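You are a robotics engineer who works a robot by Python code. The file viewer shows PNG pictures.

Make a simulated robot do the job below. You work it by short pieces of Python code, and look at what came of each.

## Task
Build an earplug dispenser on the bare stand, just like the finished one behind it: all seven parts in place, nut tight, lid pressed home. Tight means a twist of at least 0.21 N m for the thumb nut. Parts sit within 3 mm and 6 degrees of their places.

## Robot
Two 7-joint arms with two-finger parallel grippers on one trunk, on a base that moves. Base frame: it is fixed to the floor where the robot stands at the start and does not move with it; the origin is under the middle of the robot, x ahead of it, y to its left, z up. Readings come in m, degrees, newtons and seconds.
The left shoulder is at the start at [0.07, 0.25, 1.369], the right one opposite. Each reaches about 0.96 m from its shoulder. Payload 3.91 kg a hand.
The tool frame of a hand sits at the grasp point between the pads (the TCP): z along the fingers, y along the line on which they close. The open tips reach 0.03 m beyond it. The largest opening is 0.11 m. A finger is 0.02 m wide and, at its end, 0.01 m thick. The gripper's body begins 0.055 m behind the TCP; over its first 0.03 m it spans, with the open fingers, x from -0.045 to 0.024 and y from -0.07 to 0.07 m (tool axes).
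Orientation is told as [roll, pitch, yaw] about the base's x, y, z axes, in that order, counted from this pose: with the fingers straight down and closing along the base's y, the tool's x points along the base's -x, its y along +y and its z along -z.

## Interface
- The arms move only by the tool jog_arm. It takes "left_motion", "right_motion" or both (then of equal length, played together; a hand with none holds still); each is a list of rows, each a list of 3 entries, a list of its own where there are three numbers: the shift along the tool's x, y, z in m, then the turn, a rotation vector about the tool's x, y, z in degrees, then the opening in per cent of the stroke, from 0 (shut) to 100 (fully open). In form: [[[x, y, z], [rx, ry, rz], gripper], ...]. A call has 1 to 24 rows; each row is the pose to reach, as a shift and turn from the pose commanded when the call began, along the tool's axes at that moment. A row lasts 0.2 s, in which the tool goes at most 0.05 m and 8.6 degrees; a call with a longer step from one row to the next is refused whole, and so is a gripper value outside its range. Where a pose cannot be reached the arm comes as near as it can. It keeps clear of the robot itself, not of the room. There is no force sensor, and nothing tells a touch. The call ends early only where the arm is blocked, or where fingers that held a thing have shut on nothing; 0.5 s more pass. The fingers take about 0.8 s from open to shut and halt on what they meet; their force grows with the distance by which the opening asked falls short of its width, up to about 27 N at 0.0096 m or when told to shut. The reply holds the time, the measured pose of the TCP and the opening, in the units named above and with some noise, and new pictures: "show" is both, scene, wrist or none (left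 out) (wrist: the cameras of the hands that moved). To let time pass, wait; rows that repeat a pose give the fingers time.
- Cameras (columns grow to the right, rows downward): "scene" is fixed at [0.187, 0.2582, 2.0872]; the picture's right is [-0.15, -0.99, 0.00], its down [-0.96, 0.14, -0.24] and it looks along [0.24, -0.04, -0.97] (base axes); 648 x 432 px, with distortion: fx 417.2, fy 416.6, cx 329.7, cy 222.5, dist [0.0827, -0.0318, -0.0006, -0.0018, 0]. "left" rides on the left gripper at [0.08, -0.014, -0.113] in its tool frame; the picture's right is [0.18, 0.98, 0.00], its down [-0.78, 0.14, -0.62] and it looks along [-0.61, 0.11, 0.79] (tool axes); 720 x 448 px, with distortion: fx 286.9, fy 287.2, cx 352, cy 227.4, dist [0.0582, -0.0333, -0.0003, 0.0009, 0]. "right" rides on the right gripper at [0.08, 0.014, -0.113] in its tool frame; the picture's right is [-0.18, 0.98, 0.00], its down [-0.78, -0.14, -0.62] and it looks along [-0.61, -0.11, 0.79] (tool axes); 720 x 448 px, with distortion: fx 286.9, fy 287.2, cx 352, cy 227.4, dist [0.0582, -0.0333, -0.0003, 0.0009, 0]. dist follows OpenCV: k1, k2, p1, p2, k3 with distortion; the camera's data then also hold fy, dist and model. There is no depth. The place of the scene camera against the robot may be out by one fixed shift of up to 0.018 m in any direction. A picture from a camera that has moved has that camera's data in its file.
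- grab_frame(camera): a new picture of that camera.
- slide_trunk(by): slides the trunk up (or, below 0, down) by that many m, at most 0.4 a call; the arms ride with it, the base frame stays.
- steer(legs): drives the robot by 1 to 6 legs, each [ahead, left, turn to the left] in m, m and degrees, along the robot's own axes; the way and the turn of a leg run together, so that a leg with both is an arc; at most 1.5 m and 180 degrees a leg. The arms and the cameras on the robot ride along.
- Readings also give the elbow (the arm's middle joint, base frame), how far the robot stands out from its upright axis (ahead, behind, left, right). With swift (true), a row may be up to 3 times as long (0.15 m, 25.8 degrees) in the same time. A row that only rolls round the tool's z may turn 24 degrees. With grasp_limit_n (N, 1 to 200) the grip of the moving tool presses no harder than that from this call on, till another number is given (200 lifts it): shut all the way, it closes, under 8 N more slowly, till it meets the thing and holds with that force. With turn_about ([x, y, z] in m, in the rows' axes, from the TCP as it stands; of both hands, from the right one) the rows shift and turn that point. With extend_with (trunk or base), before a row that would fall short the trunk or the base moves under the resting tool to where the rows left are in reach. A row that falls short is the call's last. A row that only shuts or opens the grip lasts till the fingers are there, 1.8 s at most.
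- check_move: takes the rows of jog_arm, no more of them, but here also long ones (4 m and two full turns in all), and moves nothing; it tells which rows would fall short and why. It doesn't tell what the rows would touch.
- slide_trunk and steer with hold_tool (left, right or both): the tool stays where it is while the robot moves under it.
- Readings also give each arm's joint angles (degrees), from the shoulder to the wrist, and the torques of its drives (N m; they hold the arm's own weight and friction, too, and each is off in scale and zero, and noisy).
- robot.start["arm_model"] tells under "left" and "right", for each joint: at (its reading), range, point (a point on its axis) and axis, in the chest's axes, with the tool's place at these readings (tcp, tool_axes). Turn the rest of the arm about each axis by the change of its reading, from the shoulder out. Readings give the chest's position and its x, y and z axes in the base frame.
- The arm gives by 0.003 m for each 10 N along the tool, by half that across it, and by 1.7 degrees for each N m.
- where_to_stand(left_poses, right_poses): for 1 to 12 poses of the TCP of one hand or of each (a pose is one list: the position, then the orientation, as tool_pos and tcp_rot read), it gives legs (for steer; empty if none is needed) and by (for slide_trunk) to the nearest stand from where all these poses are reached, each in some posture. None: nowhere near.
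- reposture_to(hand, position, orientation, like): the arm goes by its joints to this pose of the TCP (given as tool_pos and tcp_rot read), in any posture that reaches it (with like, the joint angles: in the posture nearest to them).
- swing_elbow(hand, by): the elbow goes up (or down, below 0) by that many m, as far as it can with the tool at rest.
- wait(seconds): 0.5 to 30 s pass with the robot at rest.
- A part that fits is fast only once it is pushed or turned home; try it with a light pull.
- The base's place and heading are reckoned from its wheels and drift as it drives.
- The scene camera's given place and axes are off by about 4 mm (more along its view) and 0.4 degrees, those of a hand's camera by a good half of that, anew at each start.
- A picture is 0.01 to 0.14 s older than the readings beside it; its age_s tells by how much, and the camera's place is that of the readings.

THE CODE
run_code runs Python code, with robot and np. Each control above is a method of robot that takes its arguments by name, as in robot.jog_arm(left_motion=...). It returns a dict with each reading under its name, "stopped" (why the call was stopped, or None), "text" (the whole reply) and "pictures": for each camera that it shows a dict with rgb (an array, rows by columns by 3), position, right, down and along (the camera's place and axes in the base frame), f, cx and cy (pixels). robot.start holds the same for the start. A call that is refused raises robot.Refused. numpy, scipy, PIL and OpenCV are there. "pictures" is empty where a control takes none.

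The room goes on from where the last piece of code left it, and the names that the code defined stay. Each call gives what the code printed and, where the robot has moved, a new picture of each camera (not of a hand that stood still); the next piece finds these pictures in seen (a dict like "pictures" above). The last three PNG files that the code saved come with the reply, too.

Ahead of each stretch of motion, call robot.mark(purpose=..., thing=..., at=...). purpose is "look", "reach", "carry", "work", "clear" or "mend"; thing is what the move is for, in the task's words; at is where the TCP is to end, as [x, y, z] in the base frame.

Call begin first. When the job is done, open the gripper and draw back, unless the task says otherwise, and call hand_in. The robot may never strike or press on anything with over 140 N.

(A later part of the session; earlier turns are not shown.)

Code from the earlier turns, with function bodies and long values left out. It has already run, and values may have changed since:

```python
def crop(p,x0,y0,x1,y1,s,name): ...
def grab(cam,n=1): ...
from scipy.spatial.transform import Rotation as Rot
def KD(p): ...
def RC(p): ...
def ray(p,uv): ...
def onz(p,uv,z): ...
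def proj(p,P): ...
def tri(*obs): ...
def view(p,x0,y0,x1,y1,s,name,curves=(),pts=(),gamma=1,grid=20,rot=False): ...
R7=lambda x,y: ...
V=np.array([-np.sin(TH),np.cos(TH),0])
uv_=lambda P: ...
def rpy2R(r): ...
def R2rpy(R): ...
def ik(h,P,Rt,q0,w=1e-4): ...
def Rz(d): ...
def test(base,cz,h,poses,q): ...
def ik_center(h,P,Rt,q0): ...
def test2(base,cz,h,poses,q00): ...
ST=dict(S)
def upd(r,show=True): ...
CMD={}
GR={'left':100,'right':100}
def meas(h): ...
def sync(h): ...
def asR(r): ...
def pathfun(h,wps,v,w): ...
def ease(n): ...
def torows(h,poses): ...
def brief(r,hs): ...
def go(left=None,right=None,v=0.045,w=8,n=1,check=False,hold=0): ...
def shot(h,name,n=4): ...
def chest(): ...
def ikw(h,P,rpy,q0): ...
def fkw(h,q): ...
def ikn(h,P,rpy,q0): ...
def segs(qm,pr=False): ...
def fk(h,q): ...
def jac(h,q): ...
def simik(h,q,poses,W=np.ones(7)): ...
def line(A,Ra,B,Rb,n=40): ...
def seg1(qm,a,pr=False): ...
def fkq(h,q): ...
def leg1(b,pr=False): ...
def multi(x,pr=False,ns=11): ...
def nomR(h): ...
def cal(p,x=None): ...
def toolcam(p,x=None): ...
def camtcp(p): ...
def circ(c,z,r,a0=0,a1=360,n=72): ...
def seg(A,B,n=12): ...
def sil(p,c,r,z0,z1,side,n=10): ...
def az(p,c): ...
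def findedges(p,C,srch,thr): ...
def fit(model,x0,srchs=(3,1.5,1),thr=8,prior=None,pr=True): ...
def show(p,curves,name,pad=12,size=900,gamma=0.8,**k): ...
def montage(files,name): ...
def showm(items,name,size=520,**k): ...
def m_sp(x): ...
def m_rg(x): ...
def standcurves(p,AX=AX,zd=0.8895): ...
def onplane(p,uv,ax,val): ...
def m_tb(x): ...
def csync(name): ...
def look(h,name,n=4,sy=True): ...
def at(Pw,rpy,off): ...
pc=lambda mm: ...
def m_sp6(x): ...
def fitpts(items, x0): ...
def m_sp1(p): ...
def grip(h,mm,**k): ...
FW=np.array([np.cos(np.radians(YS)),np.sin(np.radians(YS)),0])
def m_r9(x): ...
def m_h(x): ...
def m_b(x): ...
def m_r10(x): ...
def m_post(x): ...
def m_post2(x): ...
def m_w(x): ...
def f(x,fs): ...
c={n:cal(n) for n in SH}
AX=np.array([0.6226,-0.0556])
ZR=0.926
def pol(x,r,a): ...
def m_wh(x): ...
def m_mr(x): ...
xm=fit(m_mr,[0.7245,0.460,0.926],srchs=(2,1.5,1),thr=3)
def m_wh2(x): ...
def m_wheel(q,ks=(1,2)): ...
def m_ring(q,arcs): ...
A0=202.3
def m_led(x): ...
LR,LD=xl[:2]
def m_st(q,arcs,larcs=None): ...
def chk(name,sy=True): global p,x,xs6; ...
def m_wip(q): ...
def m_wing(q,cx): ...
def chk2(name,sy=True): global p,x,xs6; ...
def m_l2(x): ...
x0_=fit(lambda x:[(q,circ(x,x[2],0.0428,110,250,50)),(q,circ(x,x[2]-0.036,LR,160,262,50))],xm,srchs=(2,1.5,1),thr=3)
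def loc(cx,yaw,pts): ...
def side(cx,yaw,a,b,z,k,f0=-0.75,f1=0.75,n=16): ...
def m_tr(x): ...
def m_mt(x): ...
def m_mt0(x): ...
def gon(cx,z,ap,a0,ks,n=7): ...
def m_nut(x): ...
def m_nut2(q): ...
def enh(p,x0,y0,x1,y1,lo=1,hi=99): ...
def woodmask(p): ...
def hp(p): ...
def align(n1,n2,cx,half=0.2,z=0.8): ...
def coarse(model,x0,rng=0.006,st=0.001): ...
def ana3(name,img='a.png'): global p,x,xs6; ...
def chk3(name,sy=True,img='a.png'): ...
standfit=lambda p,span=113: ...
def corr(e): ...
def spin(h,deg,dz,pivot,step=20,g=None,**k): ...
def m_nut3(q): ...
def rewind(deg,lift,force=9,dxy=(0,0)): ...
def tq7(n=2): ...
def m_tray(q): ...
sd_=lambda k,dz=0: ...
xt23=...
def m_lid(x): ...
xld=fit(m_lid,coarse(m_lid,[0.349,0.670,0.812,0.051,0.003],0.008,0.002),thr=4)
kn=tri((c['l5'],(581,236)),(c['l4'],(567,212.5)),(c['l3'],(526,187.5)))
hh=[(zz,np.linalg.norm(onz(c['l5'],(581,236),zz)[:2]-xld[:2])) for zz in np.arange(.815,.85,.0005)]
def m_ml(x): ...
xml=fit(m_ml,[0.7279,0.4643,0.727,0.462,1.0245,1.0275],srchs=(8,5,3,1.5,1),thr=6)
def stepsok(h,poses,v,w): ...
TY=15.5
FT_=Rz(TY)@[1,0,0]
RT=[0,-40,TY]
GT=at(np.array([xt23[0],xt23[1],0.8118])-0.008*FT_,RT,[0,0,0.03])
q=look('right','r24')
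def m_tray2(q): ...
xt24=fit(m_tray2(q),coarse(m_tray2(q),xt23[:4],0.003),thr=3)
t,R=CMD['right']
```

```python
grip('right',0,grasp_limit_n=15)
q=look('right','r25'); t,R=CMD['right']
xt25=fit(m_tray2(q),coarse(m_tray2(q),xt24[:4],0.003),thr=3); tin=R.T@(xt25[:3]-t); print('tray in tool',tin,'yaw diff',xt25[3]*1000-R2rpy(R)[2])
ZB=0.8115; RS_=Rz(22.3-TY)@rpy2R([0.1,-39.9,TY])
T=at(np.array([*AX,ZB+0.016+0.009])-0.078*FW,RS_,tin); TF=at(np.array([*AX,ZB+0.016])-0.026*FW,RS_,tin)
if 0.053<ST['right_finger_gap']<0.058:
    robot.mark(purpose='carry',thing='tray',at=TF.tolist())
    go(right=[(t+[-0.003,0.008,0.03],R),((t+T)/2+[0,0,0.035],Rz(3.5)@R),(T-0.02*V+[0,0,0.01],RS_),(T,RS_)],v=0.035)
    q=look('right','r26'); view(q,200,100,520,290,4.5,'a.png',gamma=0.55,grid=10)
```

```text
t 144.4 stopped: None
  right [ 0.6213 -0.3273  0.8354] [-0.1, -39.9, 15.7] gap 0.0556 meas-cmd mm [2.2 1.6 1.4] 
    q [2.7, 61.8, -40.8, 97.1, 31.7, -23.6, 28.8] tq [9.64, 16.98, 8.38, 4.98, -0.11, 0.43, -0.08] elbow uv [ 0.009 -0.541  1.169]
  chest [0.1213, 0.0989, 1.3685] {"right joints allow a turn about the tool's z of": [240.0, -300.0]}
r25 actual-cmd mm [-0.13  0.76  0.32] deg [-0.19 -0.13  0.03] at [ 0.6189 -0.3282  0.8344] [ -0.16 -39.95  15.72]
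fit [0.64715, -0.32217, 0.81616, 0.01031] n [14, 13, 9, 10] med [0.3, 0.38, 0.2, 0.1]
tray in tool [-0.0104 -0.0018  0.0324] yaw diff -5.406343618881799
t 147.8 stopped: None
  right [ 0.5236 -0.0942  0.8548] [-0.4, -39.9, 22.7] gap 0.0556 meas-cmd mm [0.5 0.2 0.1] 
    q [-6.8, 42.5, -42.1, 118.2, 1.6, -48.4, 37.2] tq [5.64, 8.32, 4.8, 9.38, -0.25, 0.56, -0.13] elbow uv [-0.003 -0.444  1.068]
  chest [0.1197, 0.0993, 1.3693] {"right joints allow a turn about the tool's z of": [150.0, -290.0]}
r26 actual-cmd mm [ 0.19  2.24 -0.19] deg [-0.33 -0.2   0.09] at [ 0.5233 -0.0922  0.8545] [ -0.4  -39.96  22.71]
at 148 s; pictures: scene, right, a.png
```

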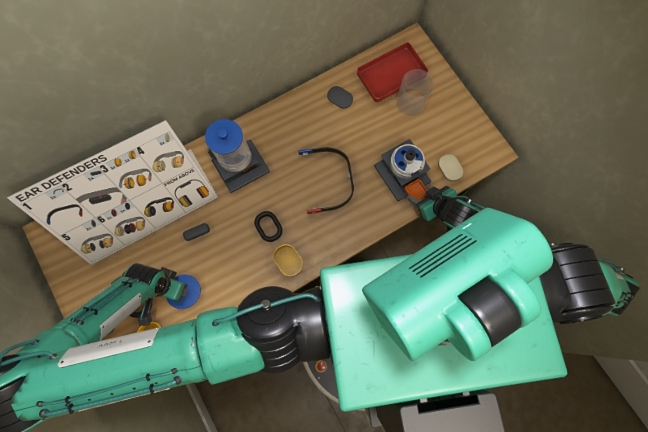

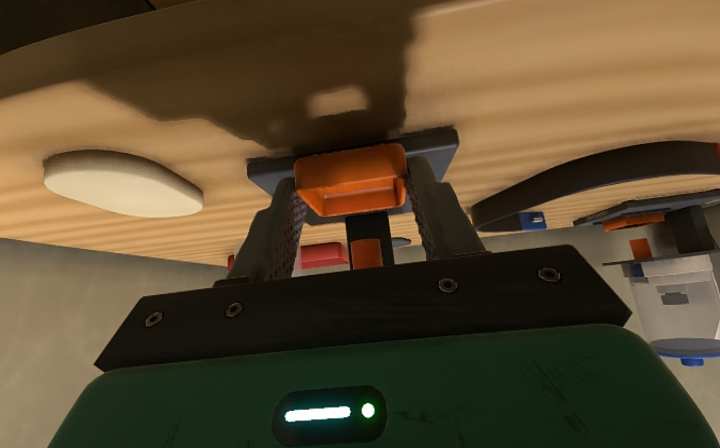

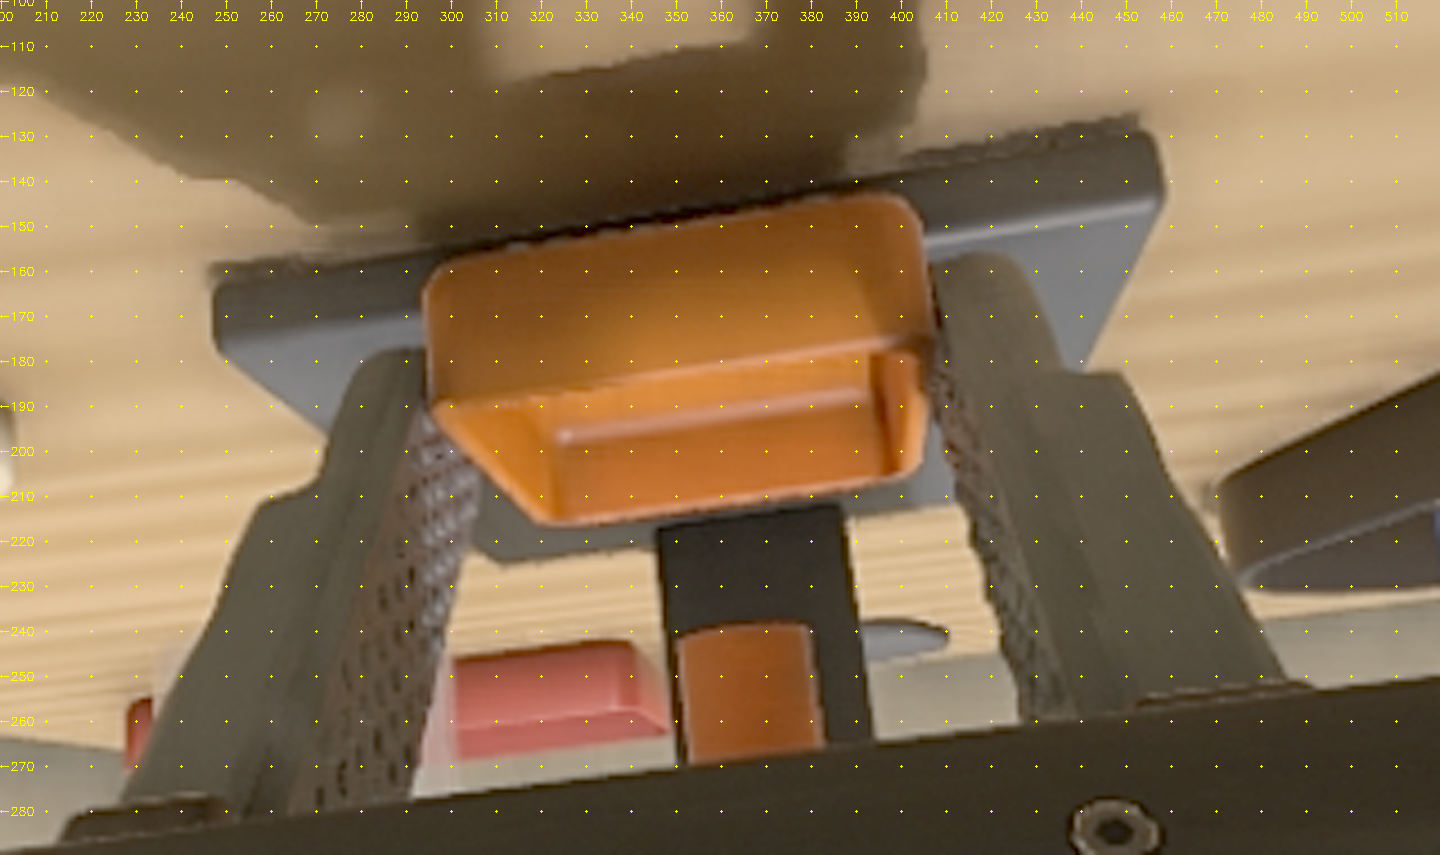

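```python
t,R=CMD['right']; yw=R2rpy(R)[2]
sd2=lambda k,dz=0:(lambda x:side(x,x[3]*1000,.0279,.0279,x[2]-dz*0.016,k,-1.3,1.3))
xt26=fitpts([(q,np.array([(405.3,190),(404.7,200)]),sd2('l')),(q,np.array([(299,195),(315,212.5)]),sd2('r')),(q,np.array([(330,216),(392,207.6)]),sd2('b')),(q,np.array([(308,156.3),(385,143.3)]),sd2('f',1))],np.r_[t+R@tin,yw/1000])
print('tray in tool',R.T@(xt26[:3]-t))
x13=fit(m_ring(c['r13'],[(A0+27,A0+80),(A0-90,A0-27),(A0+160,A0+200)]),[*AX,ZR],pr=False)
for uv in [(300,77),(400,56.3),(422.3,75),(281,95)]: print('base edge r13',(uv_(onz(c['r13'],uv,x13[2]-0.1145)-[*x13[:2],0])*1000).round(1))
def m_base(x):
    y=x[3]*1000; o=[(q,loc(x,y,seg([-.07,.063,x[2]],[-.03,.063,x[2]]))),(q,loc(x,y,seg([-.07,-.063,x[2]],[-.04,-.063,x[2]]))),(q,loc(x,y,seg([.0652,-.058,x[2]],[.0652,-.028,x[2]]))),(q,loc(x,y,seg([.0652,.026,x[2]],[.0652,.04,x[2]])))]
    h=pol(x,-0.0261,y); o+=[(q,sil(q,h,0.0109,0.858,0.87,s)) for s in(1,-1)]
    o+=[(q,loc(x,y,seg([x[4],a,x[2]-.0005],[x[4],b,x[2]-.0005]))) for a,b in((.038,.058),(-.058,-.038))]
    return o
xb=fit(m_base,coarse(m_base,[*AX,ZB,0.0223,-0.078],0.003),thr=3,prior=lambda x:[(x[3]-.0223)/.0003]); showm(m_base(xb),'a.png',size=1200,gamma=0.55)
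print('tray rel stand',(Rz(-22.3)@(xt26[:3]-xb[:3]))*1000)
view(q,590,185,720,380,6,'b.png',gamma=0.6,grid=0,rot=True)
```

```text
[ 0.5493 -0.0816  0.8373  0.0218] [ 0.8 -0.4 -0.7  0.3  0.5  0.6  0.1 -0.5]
tray in tool [-0.0104 -0.0001  0.0312]
base edge r13 [-75.  -43.1 810.7]
base edge r13 [-74.8  46.9 810.7]
base edge r13 [-57.1  65.  810.7]
base edge r13 [-63.9 -64.5 810.7]
fit [0.62463, -0.05318, 0.81353, 0.02206, -0.07855] n [12, 12, 12, 12, 10, 10, 12, 12] med [0.12, 0.12, 0.2, 0.1, 0.1, 0.4, 0.18, 0.23]
tray rel stand [-80.4751   2.3018  23.7478]
at 148 s; pictures: a.png, b.png
```

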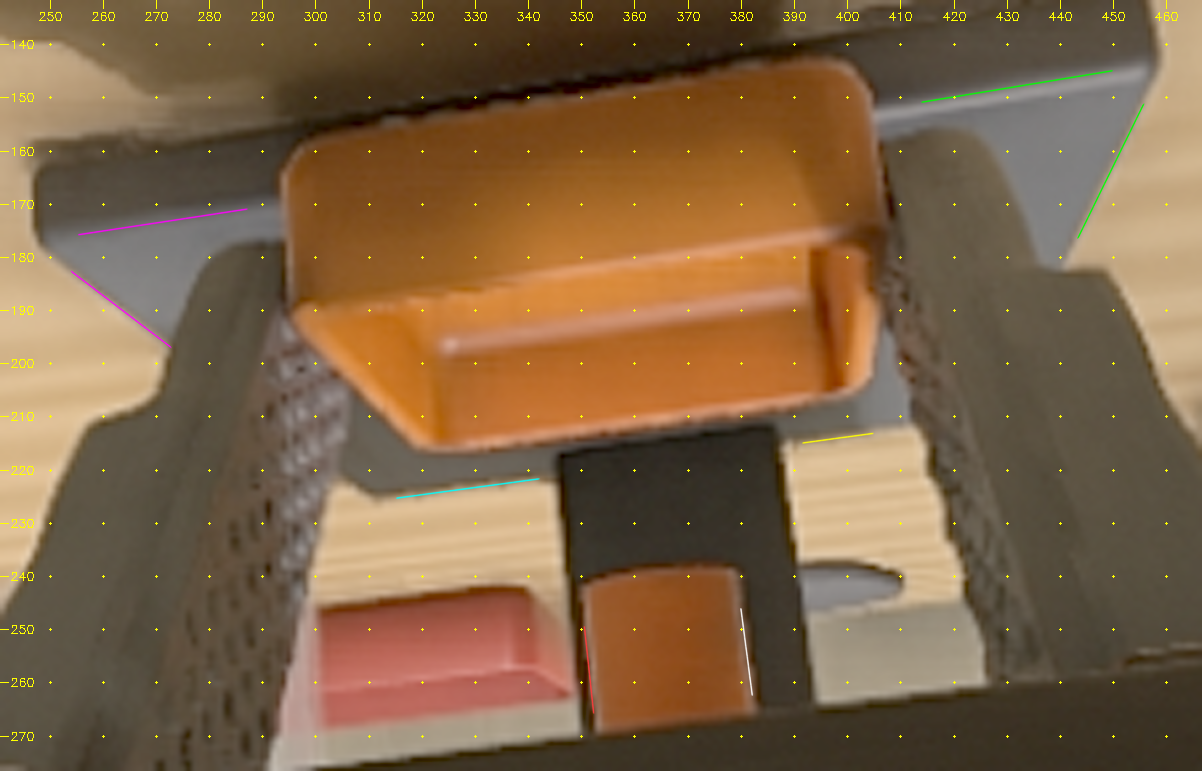

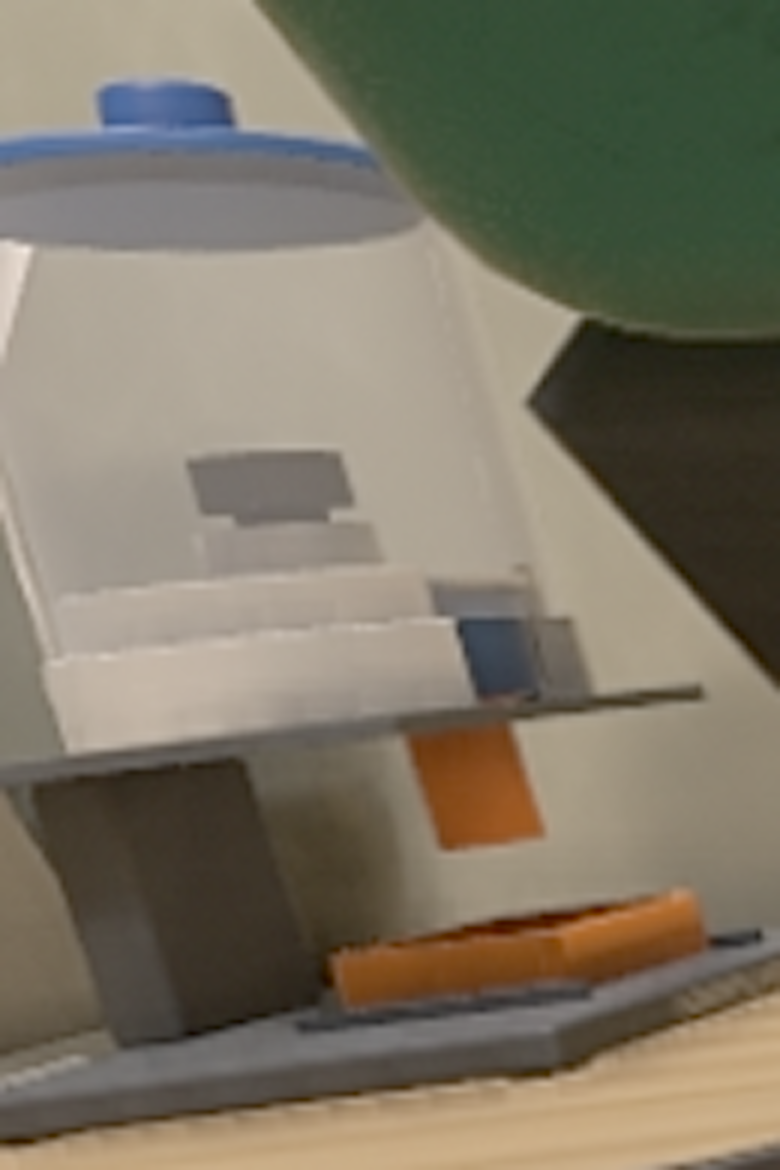

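```python
t,R=CMD['right']; tin=R.T@(xt26[:3]-t); R2=rpy2R([-0.15,-39.95,22.35]); P0=xt26[:3]
d1=-0.0016*V+[0,0,-0.0062]
go(right=[(at(P0+d1+0.002*FW,R2,tin),R2),(at(P0+d1+0.044*FW,R2,tin),R2)],v=0.008)
def chk4(name,sy=False):
    global q,xb,xtt
    q=look('right',name,sy=sy); t,R=camtcp(name)
    xb=fit(m_base,coarse(m_base,[*AX,ZB+.001,0.0223,-0.0775],0.003),thr=3,prior=lambda x:[(x[3]-.0223)/.0003])
    mt=lambda x:[(q,side(x,22.3,.0279,.0279,x[2],'b',-.5,.5)),(q,side(x,22.3,.0279,.0279,x[2]-0.016,'f')),(q,side(x,22.3,.0279,.0279,x[2],'r',-.3,.7)),(q,side(x,22.3,.0279,.0279,x[2],'l',0,.7))]
    xtt=fit(mt,t+R@tin,srchs=(2,1),thr=3)
    showm(m_base(xb)+mt(xtt),'a.png',size=1200,gamma=0.55)
    print('tray rel stand',(Rz(-22.3)@(xtt[:3]-xb[:3]))*1000,'by hand',(Rz(-22.3)@(t+R@tin-xb[:3]))*1000,'by pose',(Rz(-22.3)@(t+R@tin-[*AX,ZB]))*1000)
chk4('r27')
```

```text
t 150.3 stopped: None
  right [ 0.5645 -0.0787  0.8501] [0.1, -40.1, 22.4] gap 0.0556 meas-cmd mm [-0.1 -1.7  1.8] 
    q [-0.9, 39.0, -43.3, 113.2, 5.2, -48.8, 34.6] tq [7.21, 7.92, 5.62, 8.4, -0.2, 0.49, -0.05] elbow uv [ 0.032 -0.438  1.049]
  chest [0.12, 0.0994, 1.3693] {"right joints allow a turn about the tool's z of": [140.0, -290.0]}
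r27 actual-cmd mm [-0.3  -1.52  0.12] deg [ 0.21 -0.11  0.16] at [ 0.5643 -0.0785  0.8485] [  0.05 -40.14  22.38]
fit [0.62472, -0.05538, 0.8137, 0.02093, -0.07742] n [12, 12, 9, 12, 10, 0, 12, 7] med [0.34, 0.21, 0.61, 0.19, 0.1, None, 0.2, 0.21]
fit [0.59137, -0.06732, 0.83152] n [16, 7, 16, 16] med [0.25, 1.02, 0.16, 0.12]
tray rel stand [-35.3898   1.6105  17.8178] by hand [-36.5239   1.5359  17.5947] by pose [-34.4751   0.932   19.7924]
at 150 s; pictures: scene, right, a.png
```

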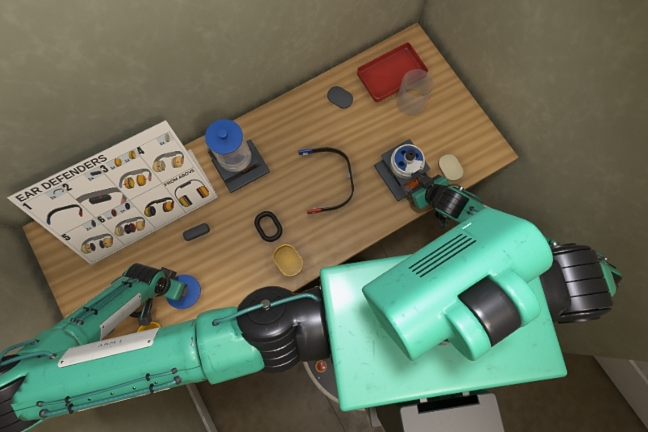

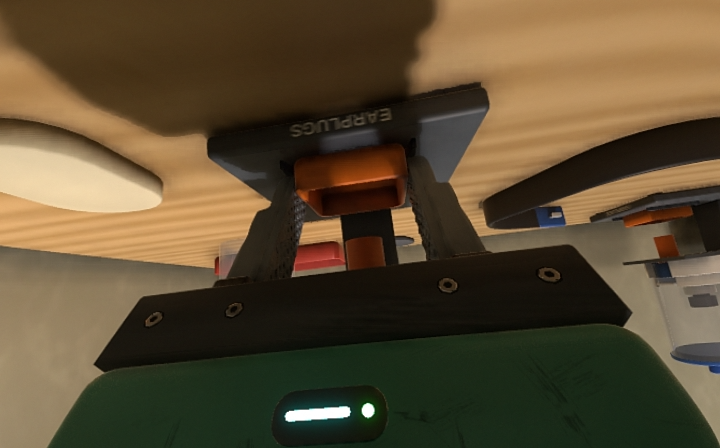

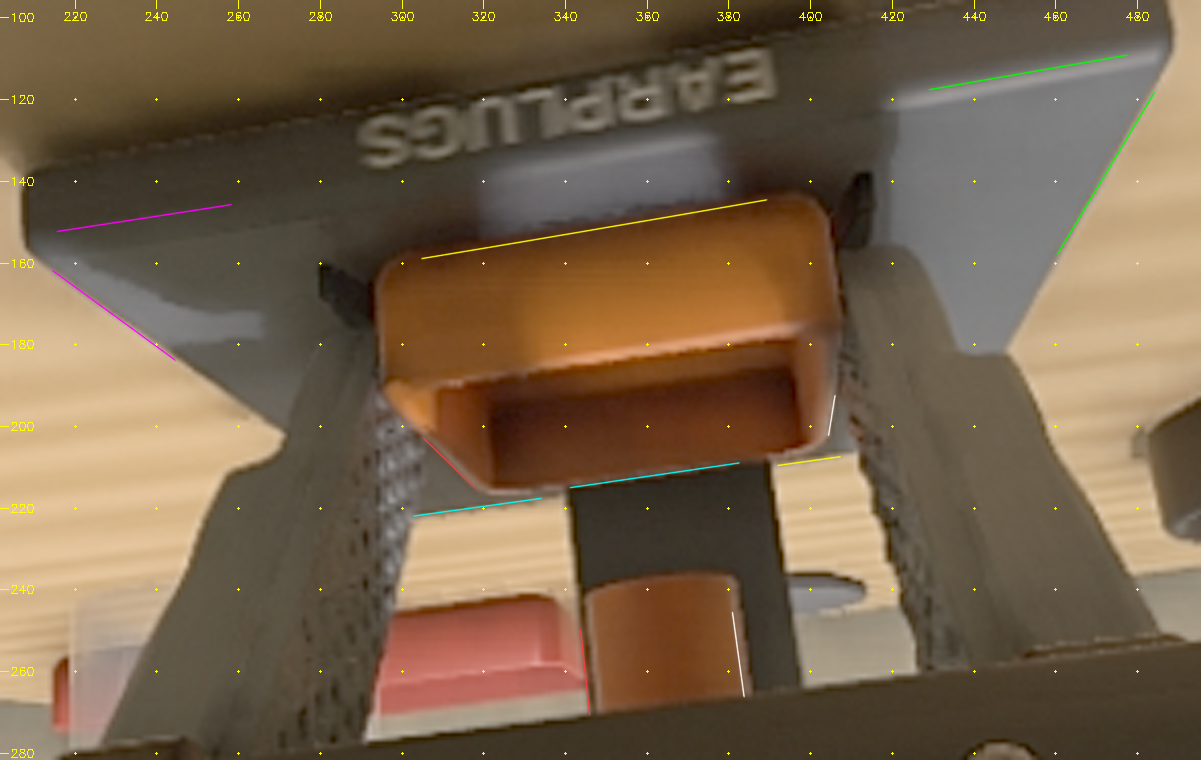

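```python
ta,Ra=camtcp('r27'); Pt=ta+Ra@tin
A,B=onz(q,(415,138.3),0.8125),onz(q,(279.5,160.3),0.8125); print('rail tips rel tray',Rz(-22.3)@(A-Pt),Rz(-22.3)@(B-Pt))
A2,B2=onz(q,(488.5,107),0.8115),onz(q,(207,155),0.8115); print('base corners rel tray',Rz(-22.3)@(A2-Pt),Rz(-22.3)@(B2-Pt))
off=((A+B+A2+B2)/4-Pt)@V; print(off)
t,R=CMD['right']; d1=0.6*off*V+[0,0,-0.0028]
go(right=[(t+d1+0.001*FW,R),(t+d1+0.0112*FW,R)],v=0.003)
chk4('r28')
```

```text
rail tips rel tray [-0.0225  0.034  -0.0188] [-0.0237 -0.0348 -0.0188]
base corners rel tray [-0.0365  0.064  -0.0198] [-0.0382 -0.0644 -0.0198]
-0.00025684850948520576
t 151.8 stopped: None
  right [ 0.5753 -0.0756  0.8484] [0.0, -40.2, 22.6] gap 0.0556 meas-cmd mm [ 0.2 -2.7  2.9] 
    q [0.5, 38.1, -43.6, 111.9, 6.0, -49.0, 33.8] tq [6.5, 8.33, 3.4, 5.92, 0.31, 0.28, -0.07] elbow uv [ 0.042 -0.436  1.048]
  chest [0.1193, 0.0995, 1.3693] {"right joints allow a turn about the tool's z of": [140.0, -290.0]}
r28 actual-cmd mm [-1.47 -3.23  2.47] deg [ 0.24 -0.17  0.28] at [ 0.5736 -0.0761  0.848 ] [  0.05 -40.2   22.5 ]
fit [0.62401, -0.05421, 0.81336, 0.02235, -0.07656] n [12, 12, 12, 12, 1, 10, 12, 0] med [0.11, 0.1, 0.38, 0.2, 0.06, 0.28, 0.1, None]
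fit [0.60049, -0.06493, 0.83116] n [16, 7, 11, 16] med [0.22, 0.96, 0.13, 0.14]
tray rel stand [-25.8284  -0.9909  17.8048] by hand [-26.8213  -1.0782  17.5148] by pose [-24.9876  -0.3304  19.3743]
at 152 s; pictures: scene, right, a.png
```

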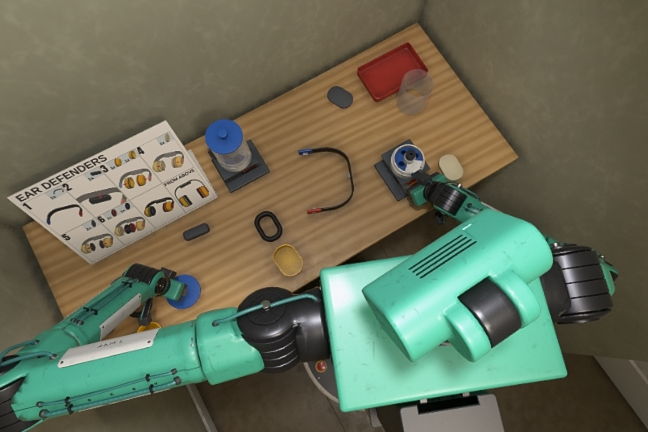

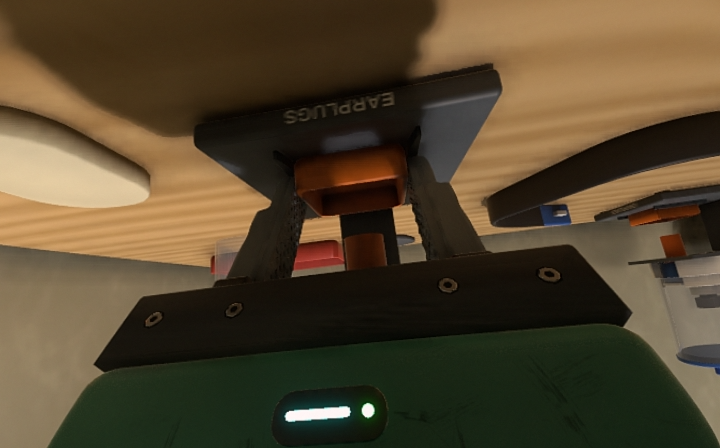

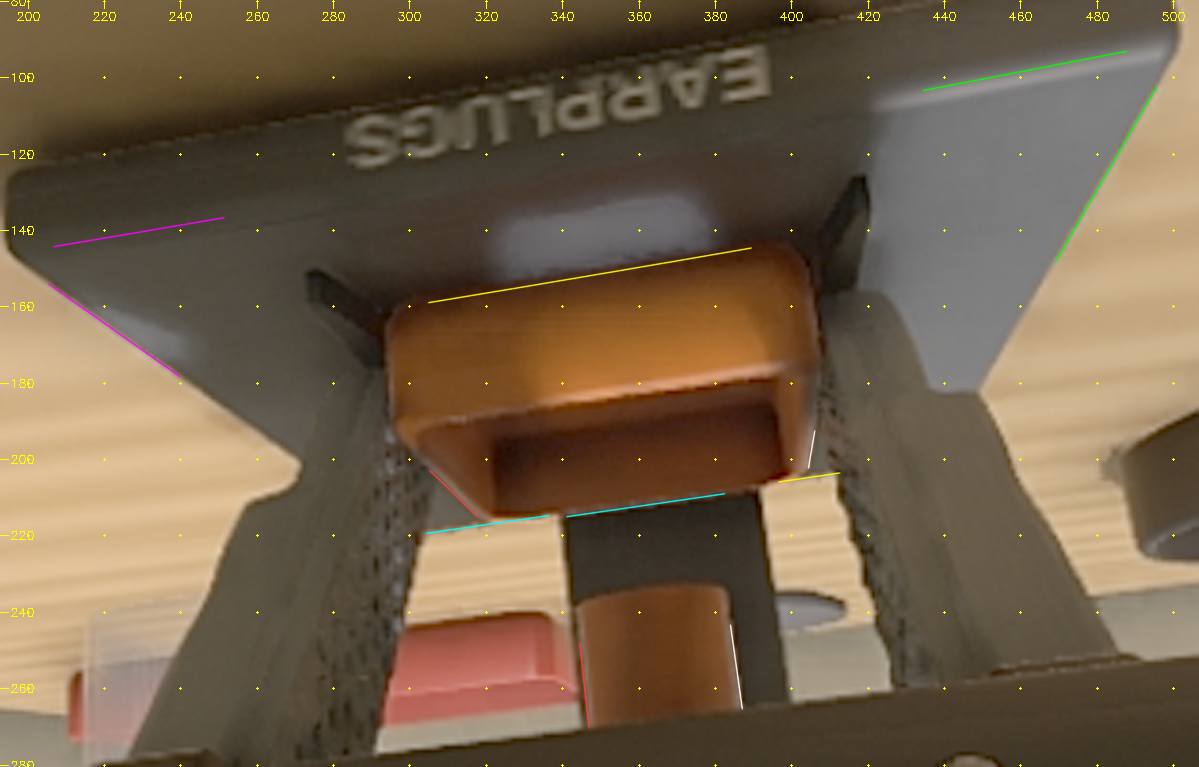

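```python
t,R=CMD['right']; t2=t+[0,0,0.0025]-0.001*FW
robot.mark(purpose='clear',thing='tray',at=(t2-0.05*FW+[0,0,0.025]).tolist())
r=upd(robot.jog_arm(right_motion=torows('right',[(t2,R,0),(t2,R,pc(68))])),False); CMD['right']=(t2,R); GR['right']=pc(68); brief(r,['right'])
go(right=[(t2-0.02*FW+[0,0,0.008],R),(t2-0.05*FW+[0,0,0.025],R)],v=0.025)
q=look('right','r29'); view(q,215,60,490,230,5,'a.png',gamma=0.5,grid=10)
```

```text
t 152.5 stopped: None
  right [ 0.5753 -0.0757  0.8484] [0.1, -40.0, 22.5] gap 0.0678 meas-cmd mm [ 1.2 -2.4  0.4] 
    q [0.7, 38.2, -43.6, 112.0, 6.4, -49.3, 33.7] tq [7.12, 8.24, 5.45, 6.86, -0.1, 0.15, -0.03] elbow uv [ 0.042 -0.436  1.048]
  chest [0.1199, 0.0996, 1.3692] {"right joints allow a turn about the tool's z of": [140.0, -290.0]}
t 153.5 stopped: None
  right [ 0.5254 -0.0946  0.8762] [-0.1, -39.8, 22.6] gap 0.0678 meas-cmd mm [-2.5 -2.4  3.2] 
    q [-6.4, 43.6, -41.1, 121.2, 3.9, -50.8, 36.6] tq [5.71, 8.63, 4.51, 8.35, -0.18, 0.32, -0.13] elbow uv [-0.002 -0.449  1.072]
  chest [0.1196, 0.0993, 1.3693] {"right joints allow a turn about the tool's z of": [150.0, -290.0]}
r29 actual-cmd mm [-2.05 -2.3   1.2 ] deg [0.02 0.1  0.19] at [ 0.5258 -0.0945  0.8742] [ -0.07 -39.86  22.48]
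at 154 s; pictures: scene, right, a.png
```

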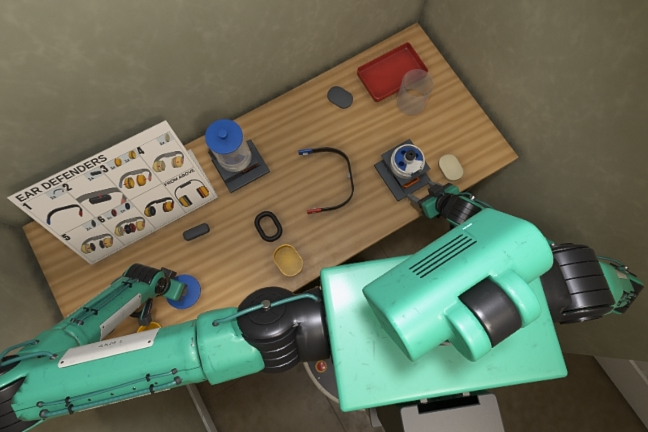

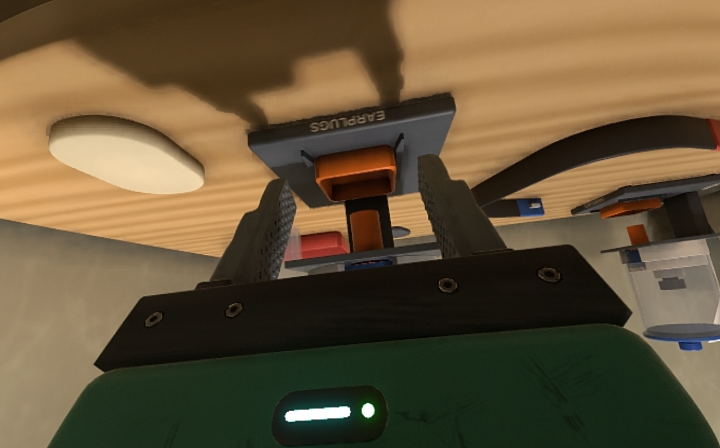

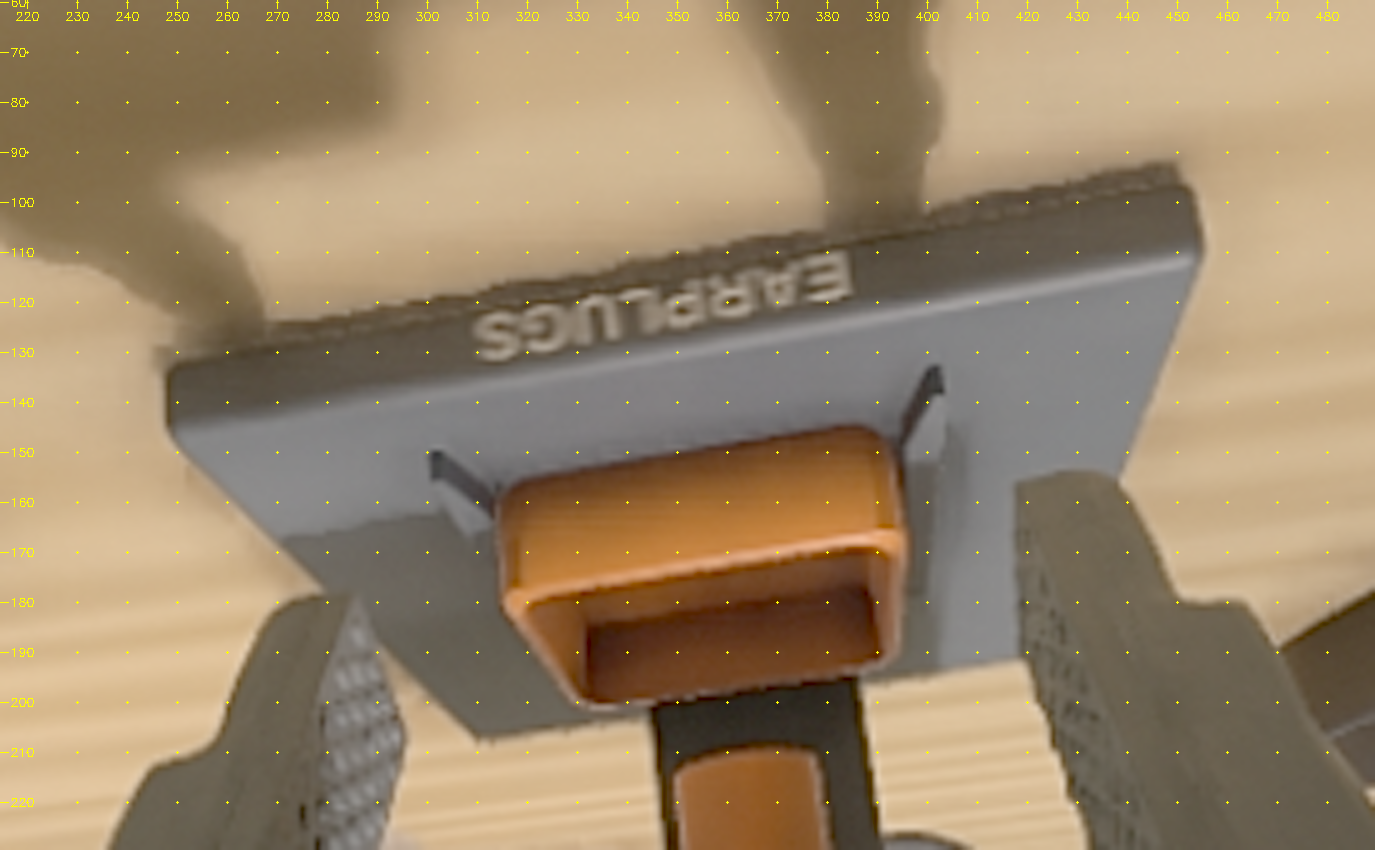

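```python
def bl(A,B,i0):  # base line in stand axes
    return lambda x:loc(x[i0:],x[i0+3]*1000,seg(np.array(A(x))+[0,0,x[i0+2]],np.array(B(x))+[0,0,x[i0+2]]))
# x: 0-3 built stand, 4-7 model stand, 8 base half width, 9 front, 10 back, 11-13 built tray u,v,top, 14-16 model tray u,v,top
def tl(k,i0,j0,dz=0): return lambda x:side(loc(x[i0:],x[i0+3]*1000,[[x[j0],x[j0+1],0]])[0],x[i0+3]*1000,.0279,.0279,x[i0+2]+x[j0+2]-dz*.016,k,-1.3,1.3)
L=lambda i:bl(lambda x:[-.1,x[8],0],lambda x:[.1,x[8],0],i); Rr=lambda i:bl(lambda x:[-.1,-x[8],0],lambda x:[.1,-x[8],0],i)
Fr=lambda i:bl(lambda x:[x[9],-.1,0],lambda x:[x[9],.1,0],i); Bk=lambda i:bl(lambda x:[x[10],-.1,0],lambda x:[x[10],.1,0],i)
A_=np.array; q2=c['l2']
items=[(q,A_([(453,116),(440,152)]),L(0)),(q,A_([(253,151),(277,175)]),Rr(0)),(q,A_([(260,143.5),(445,112.2)]),Fr(0)),(q,A_([(315,207),(412,192.5)]),Bk(0)),
 (q,A_([(395.5,172),(394.3,190)]),tl('l',0,11)),(q,A_([(317,184),(328,198.3)]),tl('r',0,11)),(q,A_([(350,199.6),(383,195)]),tl('b',0,11)),(q,A_([(323,155),(380,145.3)]),tl('f',0,11,1)),(q,A_([(323,177),(385,166.7)]),tl('f',0,11)),
 (q2,A_([(280,94.8),(400,124)]),L(4)),(q2,A_([(277,154),(355,170.3)]),Rr(4)),(q2,A_([(264.5,100),(269.8,145)]),Fr(4)),(q2,A_([(415,136),(400,151.5)]),Bk(4)),
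 (q2,A_([(284.2,142),(284.3,155)]),tl('f',4,14)),(q2,A_([(339.5,154),(333,166)]),tl('b',4,14)),(q2,A_([(292.5,160.5),(326.5,167.5)]),tl('r',4,14)),(q2,A_([(290,138.3),(335,147.7)]),tl('l',4,14))]
full=lambda y:np.r_[y[:8],0.0635,-0.0765,0.0655,y[8:]]
y=fitpts([(a,b,(lambda y,fn=fn:fn(full(y)))) for a,b,fn in items],[*AX,.813,.0223,0.727,0.462,.813,.1108,-.026,0,.017,-.026,0,.017])
print('built tray u,v,top',y[8:11]*1000,'model',y[11:]*1000)
def m_tube(x):
    o=[]
    for n in('r17','r21','r22'):
        o+=[(c[n],circ(x,x[2],x[3]-.0012,120,300,60)),(c[n],circ(x,0.7995,x[3],130,230,30))]
    o+=[(c['r7'],circ(x,x[2],x[3]-.0012,200,380,60)),(c['r8'],circ(x,x[2],x[3]-.0012,200,330,60))]
    return o
showm(m_tube([0.873,-0.134,0.91,0.049]),'a.png',size=380,gamma=1)
```

```text
[ 0.6249 -0.0547  0.812   0.0219  0.7216  0.4628  0.8149  0.1118 -0.0268 -0.0008  0.0186 -0.029  -0.0017  0.0179] [ 0.4 -0.3 -0.1 -0.1 -0.5  0.3  0.5  0.2  0.1  0.2  0.2 -0.6  0.4  0.6  0.1 -0.1 -0.1 -0.6  0.3 -0.4 -0.   0.1  0.1 -0.1  0.1 -0.2 -0.1 -0.1  0.5
 -0.5 -0.2 -0.2  0.4 -0.2]
built tray u,v,top [-26.8258  -0.8493  18.5907] model [-29.026   -1.7042  17.8848]
at 154 s; pictures: a.png
```

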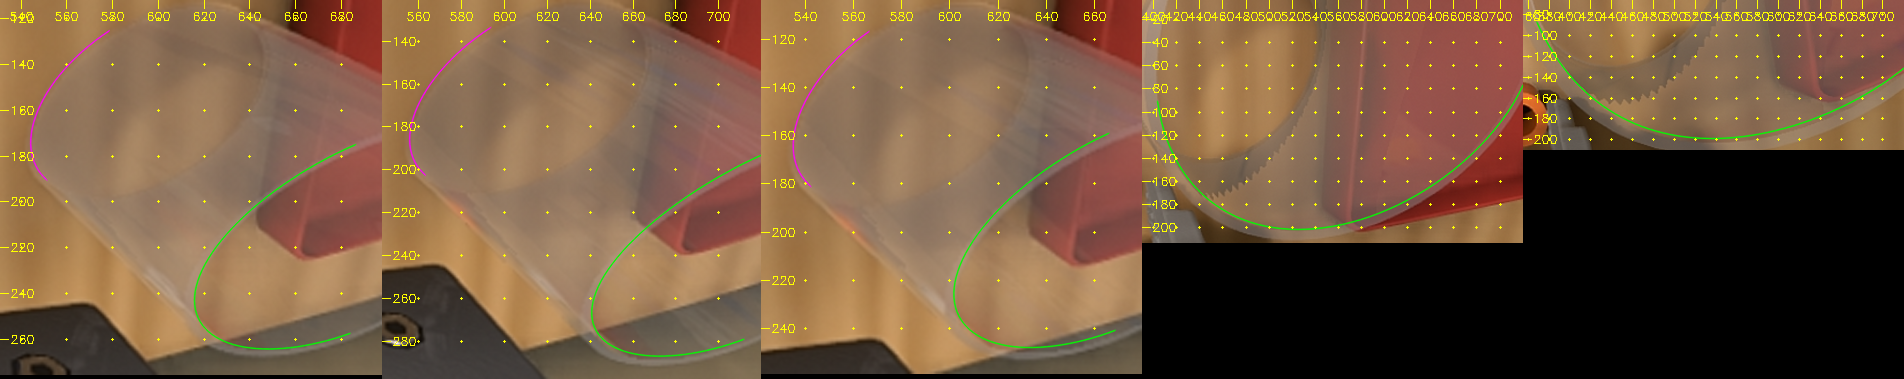

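```python
robot.mark(purpose='reach',thing='clear tube',at=[0.874,-0.136,0.90])
go(right=[([0.525,-0.115,0.985],[0,-32,22],pc(80)),([0.70,-0.15,1.03],[0,-13,22],100),([0.872,-0.137,0.965],[0,0,22],100)])
p=look('right','r30')
view(p,190,30,520,280,4,'a.png',gamma=1,grid=10,curves=[circ([0.874,-0.136],0.911,0.0492,100,130),circ([0.874,-0.136],0.911,0.0492,190,215),circ([0.874,-0.136],0.911,0.0492,280,300),circ([0.874,-0.136],0.7995,0.0492,190,215)])
```

```text
t 157.0 stopped: None
  right [ 0.8742 -0.1382  0.965 ] [0.2, 0.0, 22.3] gap 0.1095 meas-cmd mm [ 2.2 -1.2  0. ] 
    q [56.6, 17.1, -46.9, 50.0, 46.3, -90.5, -1.9] tq [28.48, 2.34, 5.58, 6.59, -0.02, 0.06, -0.15] elbow uv [ 0.379 -0.434  1.17 ]
  chest [0.1225, 0.1009, 1.3681] {"right joints allow a turn about the tool's z of": [200.0, -170.0]}
r30 actual-cmd mm [ 0.62 -2.1  -0.3 ] deg [ 0.19  0.19 -0.01] at [ 0.8726 -0.1391  0.9647] [ 0.24  0.1  21.99]
at 157 s; pictures: scene, right, a.png
```

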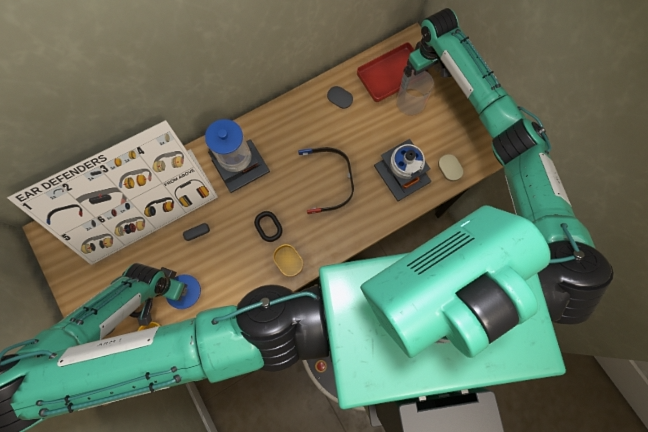

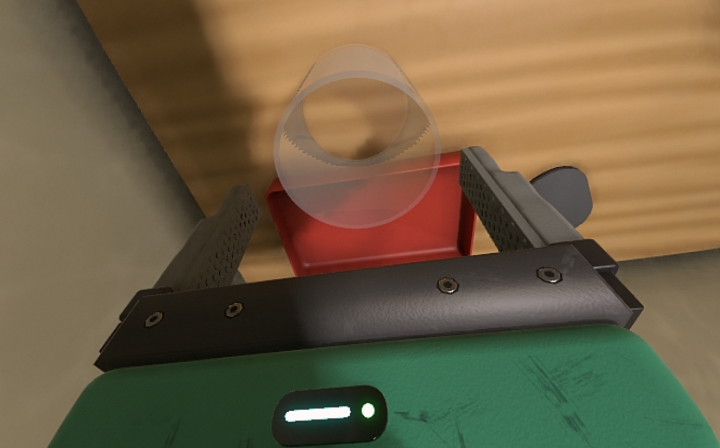

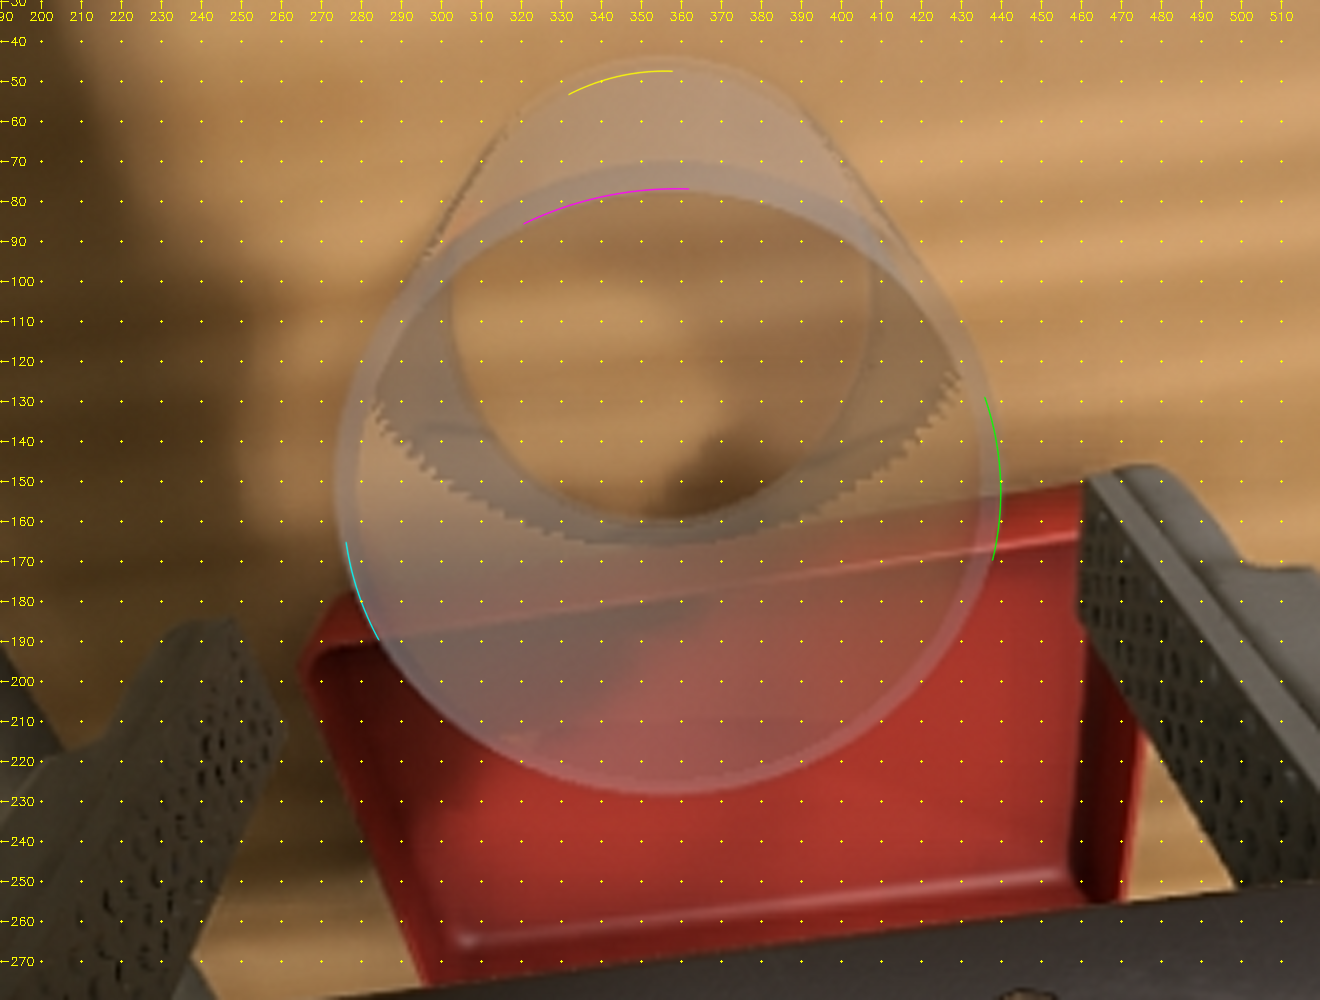

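```python
def m_tb2(x):
    a=az(p,x)
    return [(p,circ(x,x[2],x[3],n=120)),(p,circ(x,x[2],x[4],n=120)),(p,circ(x,0.7998,x[3],a-45,a+45,30)),(p,circ(x,0.7998,x[4],a+95,a+265,60))]
xtb=fit(m_tb2,[0.8715,-0.137,0.911,0.0495,0.0467],srchs=(2,1.5,1),thr=2); showm(m_tb2(xtb),'a.png',size=1000,gamma=1)
```

```text
fit [0.87264, -0.13668, 0.90858, 0.05033, 0.04703] n [118, 112, 28, 59] med [0.1, 0.11, 0.1, 0.1]
at 157 s; pictures: a.png
```

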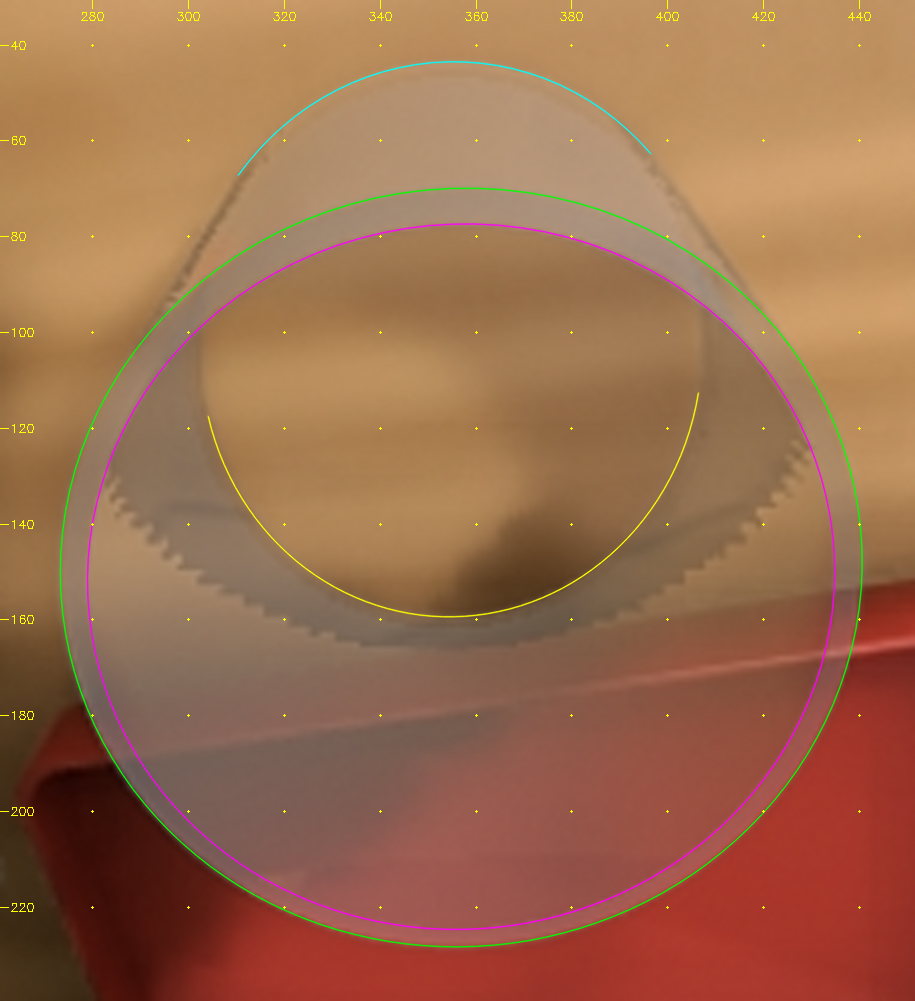

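```python
import inspect
p=c['r30']
view(p,0,0,720,448,2,'a.png',curves=[C for _,C in m_tb2(xtb)],grid=0)
view(c['l30'],0,0,720,448,2,'b.png',grid=0)
s=look('scene','s31')
view(s,0,0,648,432,2,'c.png',grid=0)
```

```text
at 157 s; pictures: a.png, b.png, c.png
```

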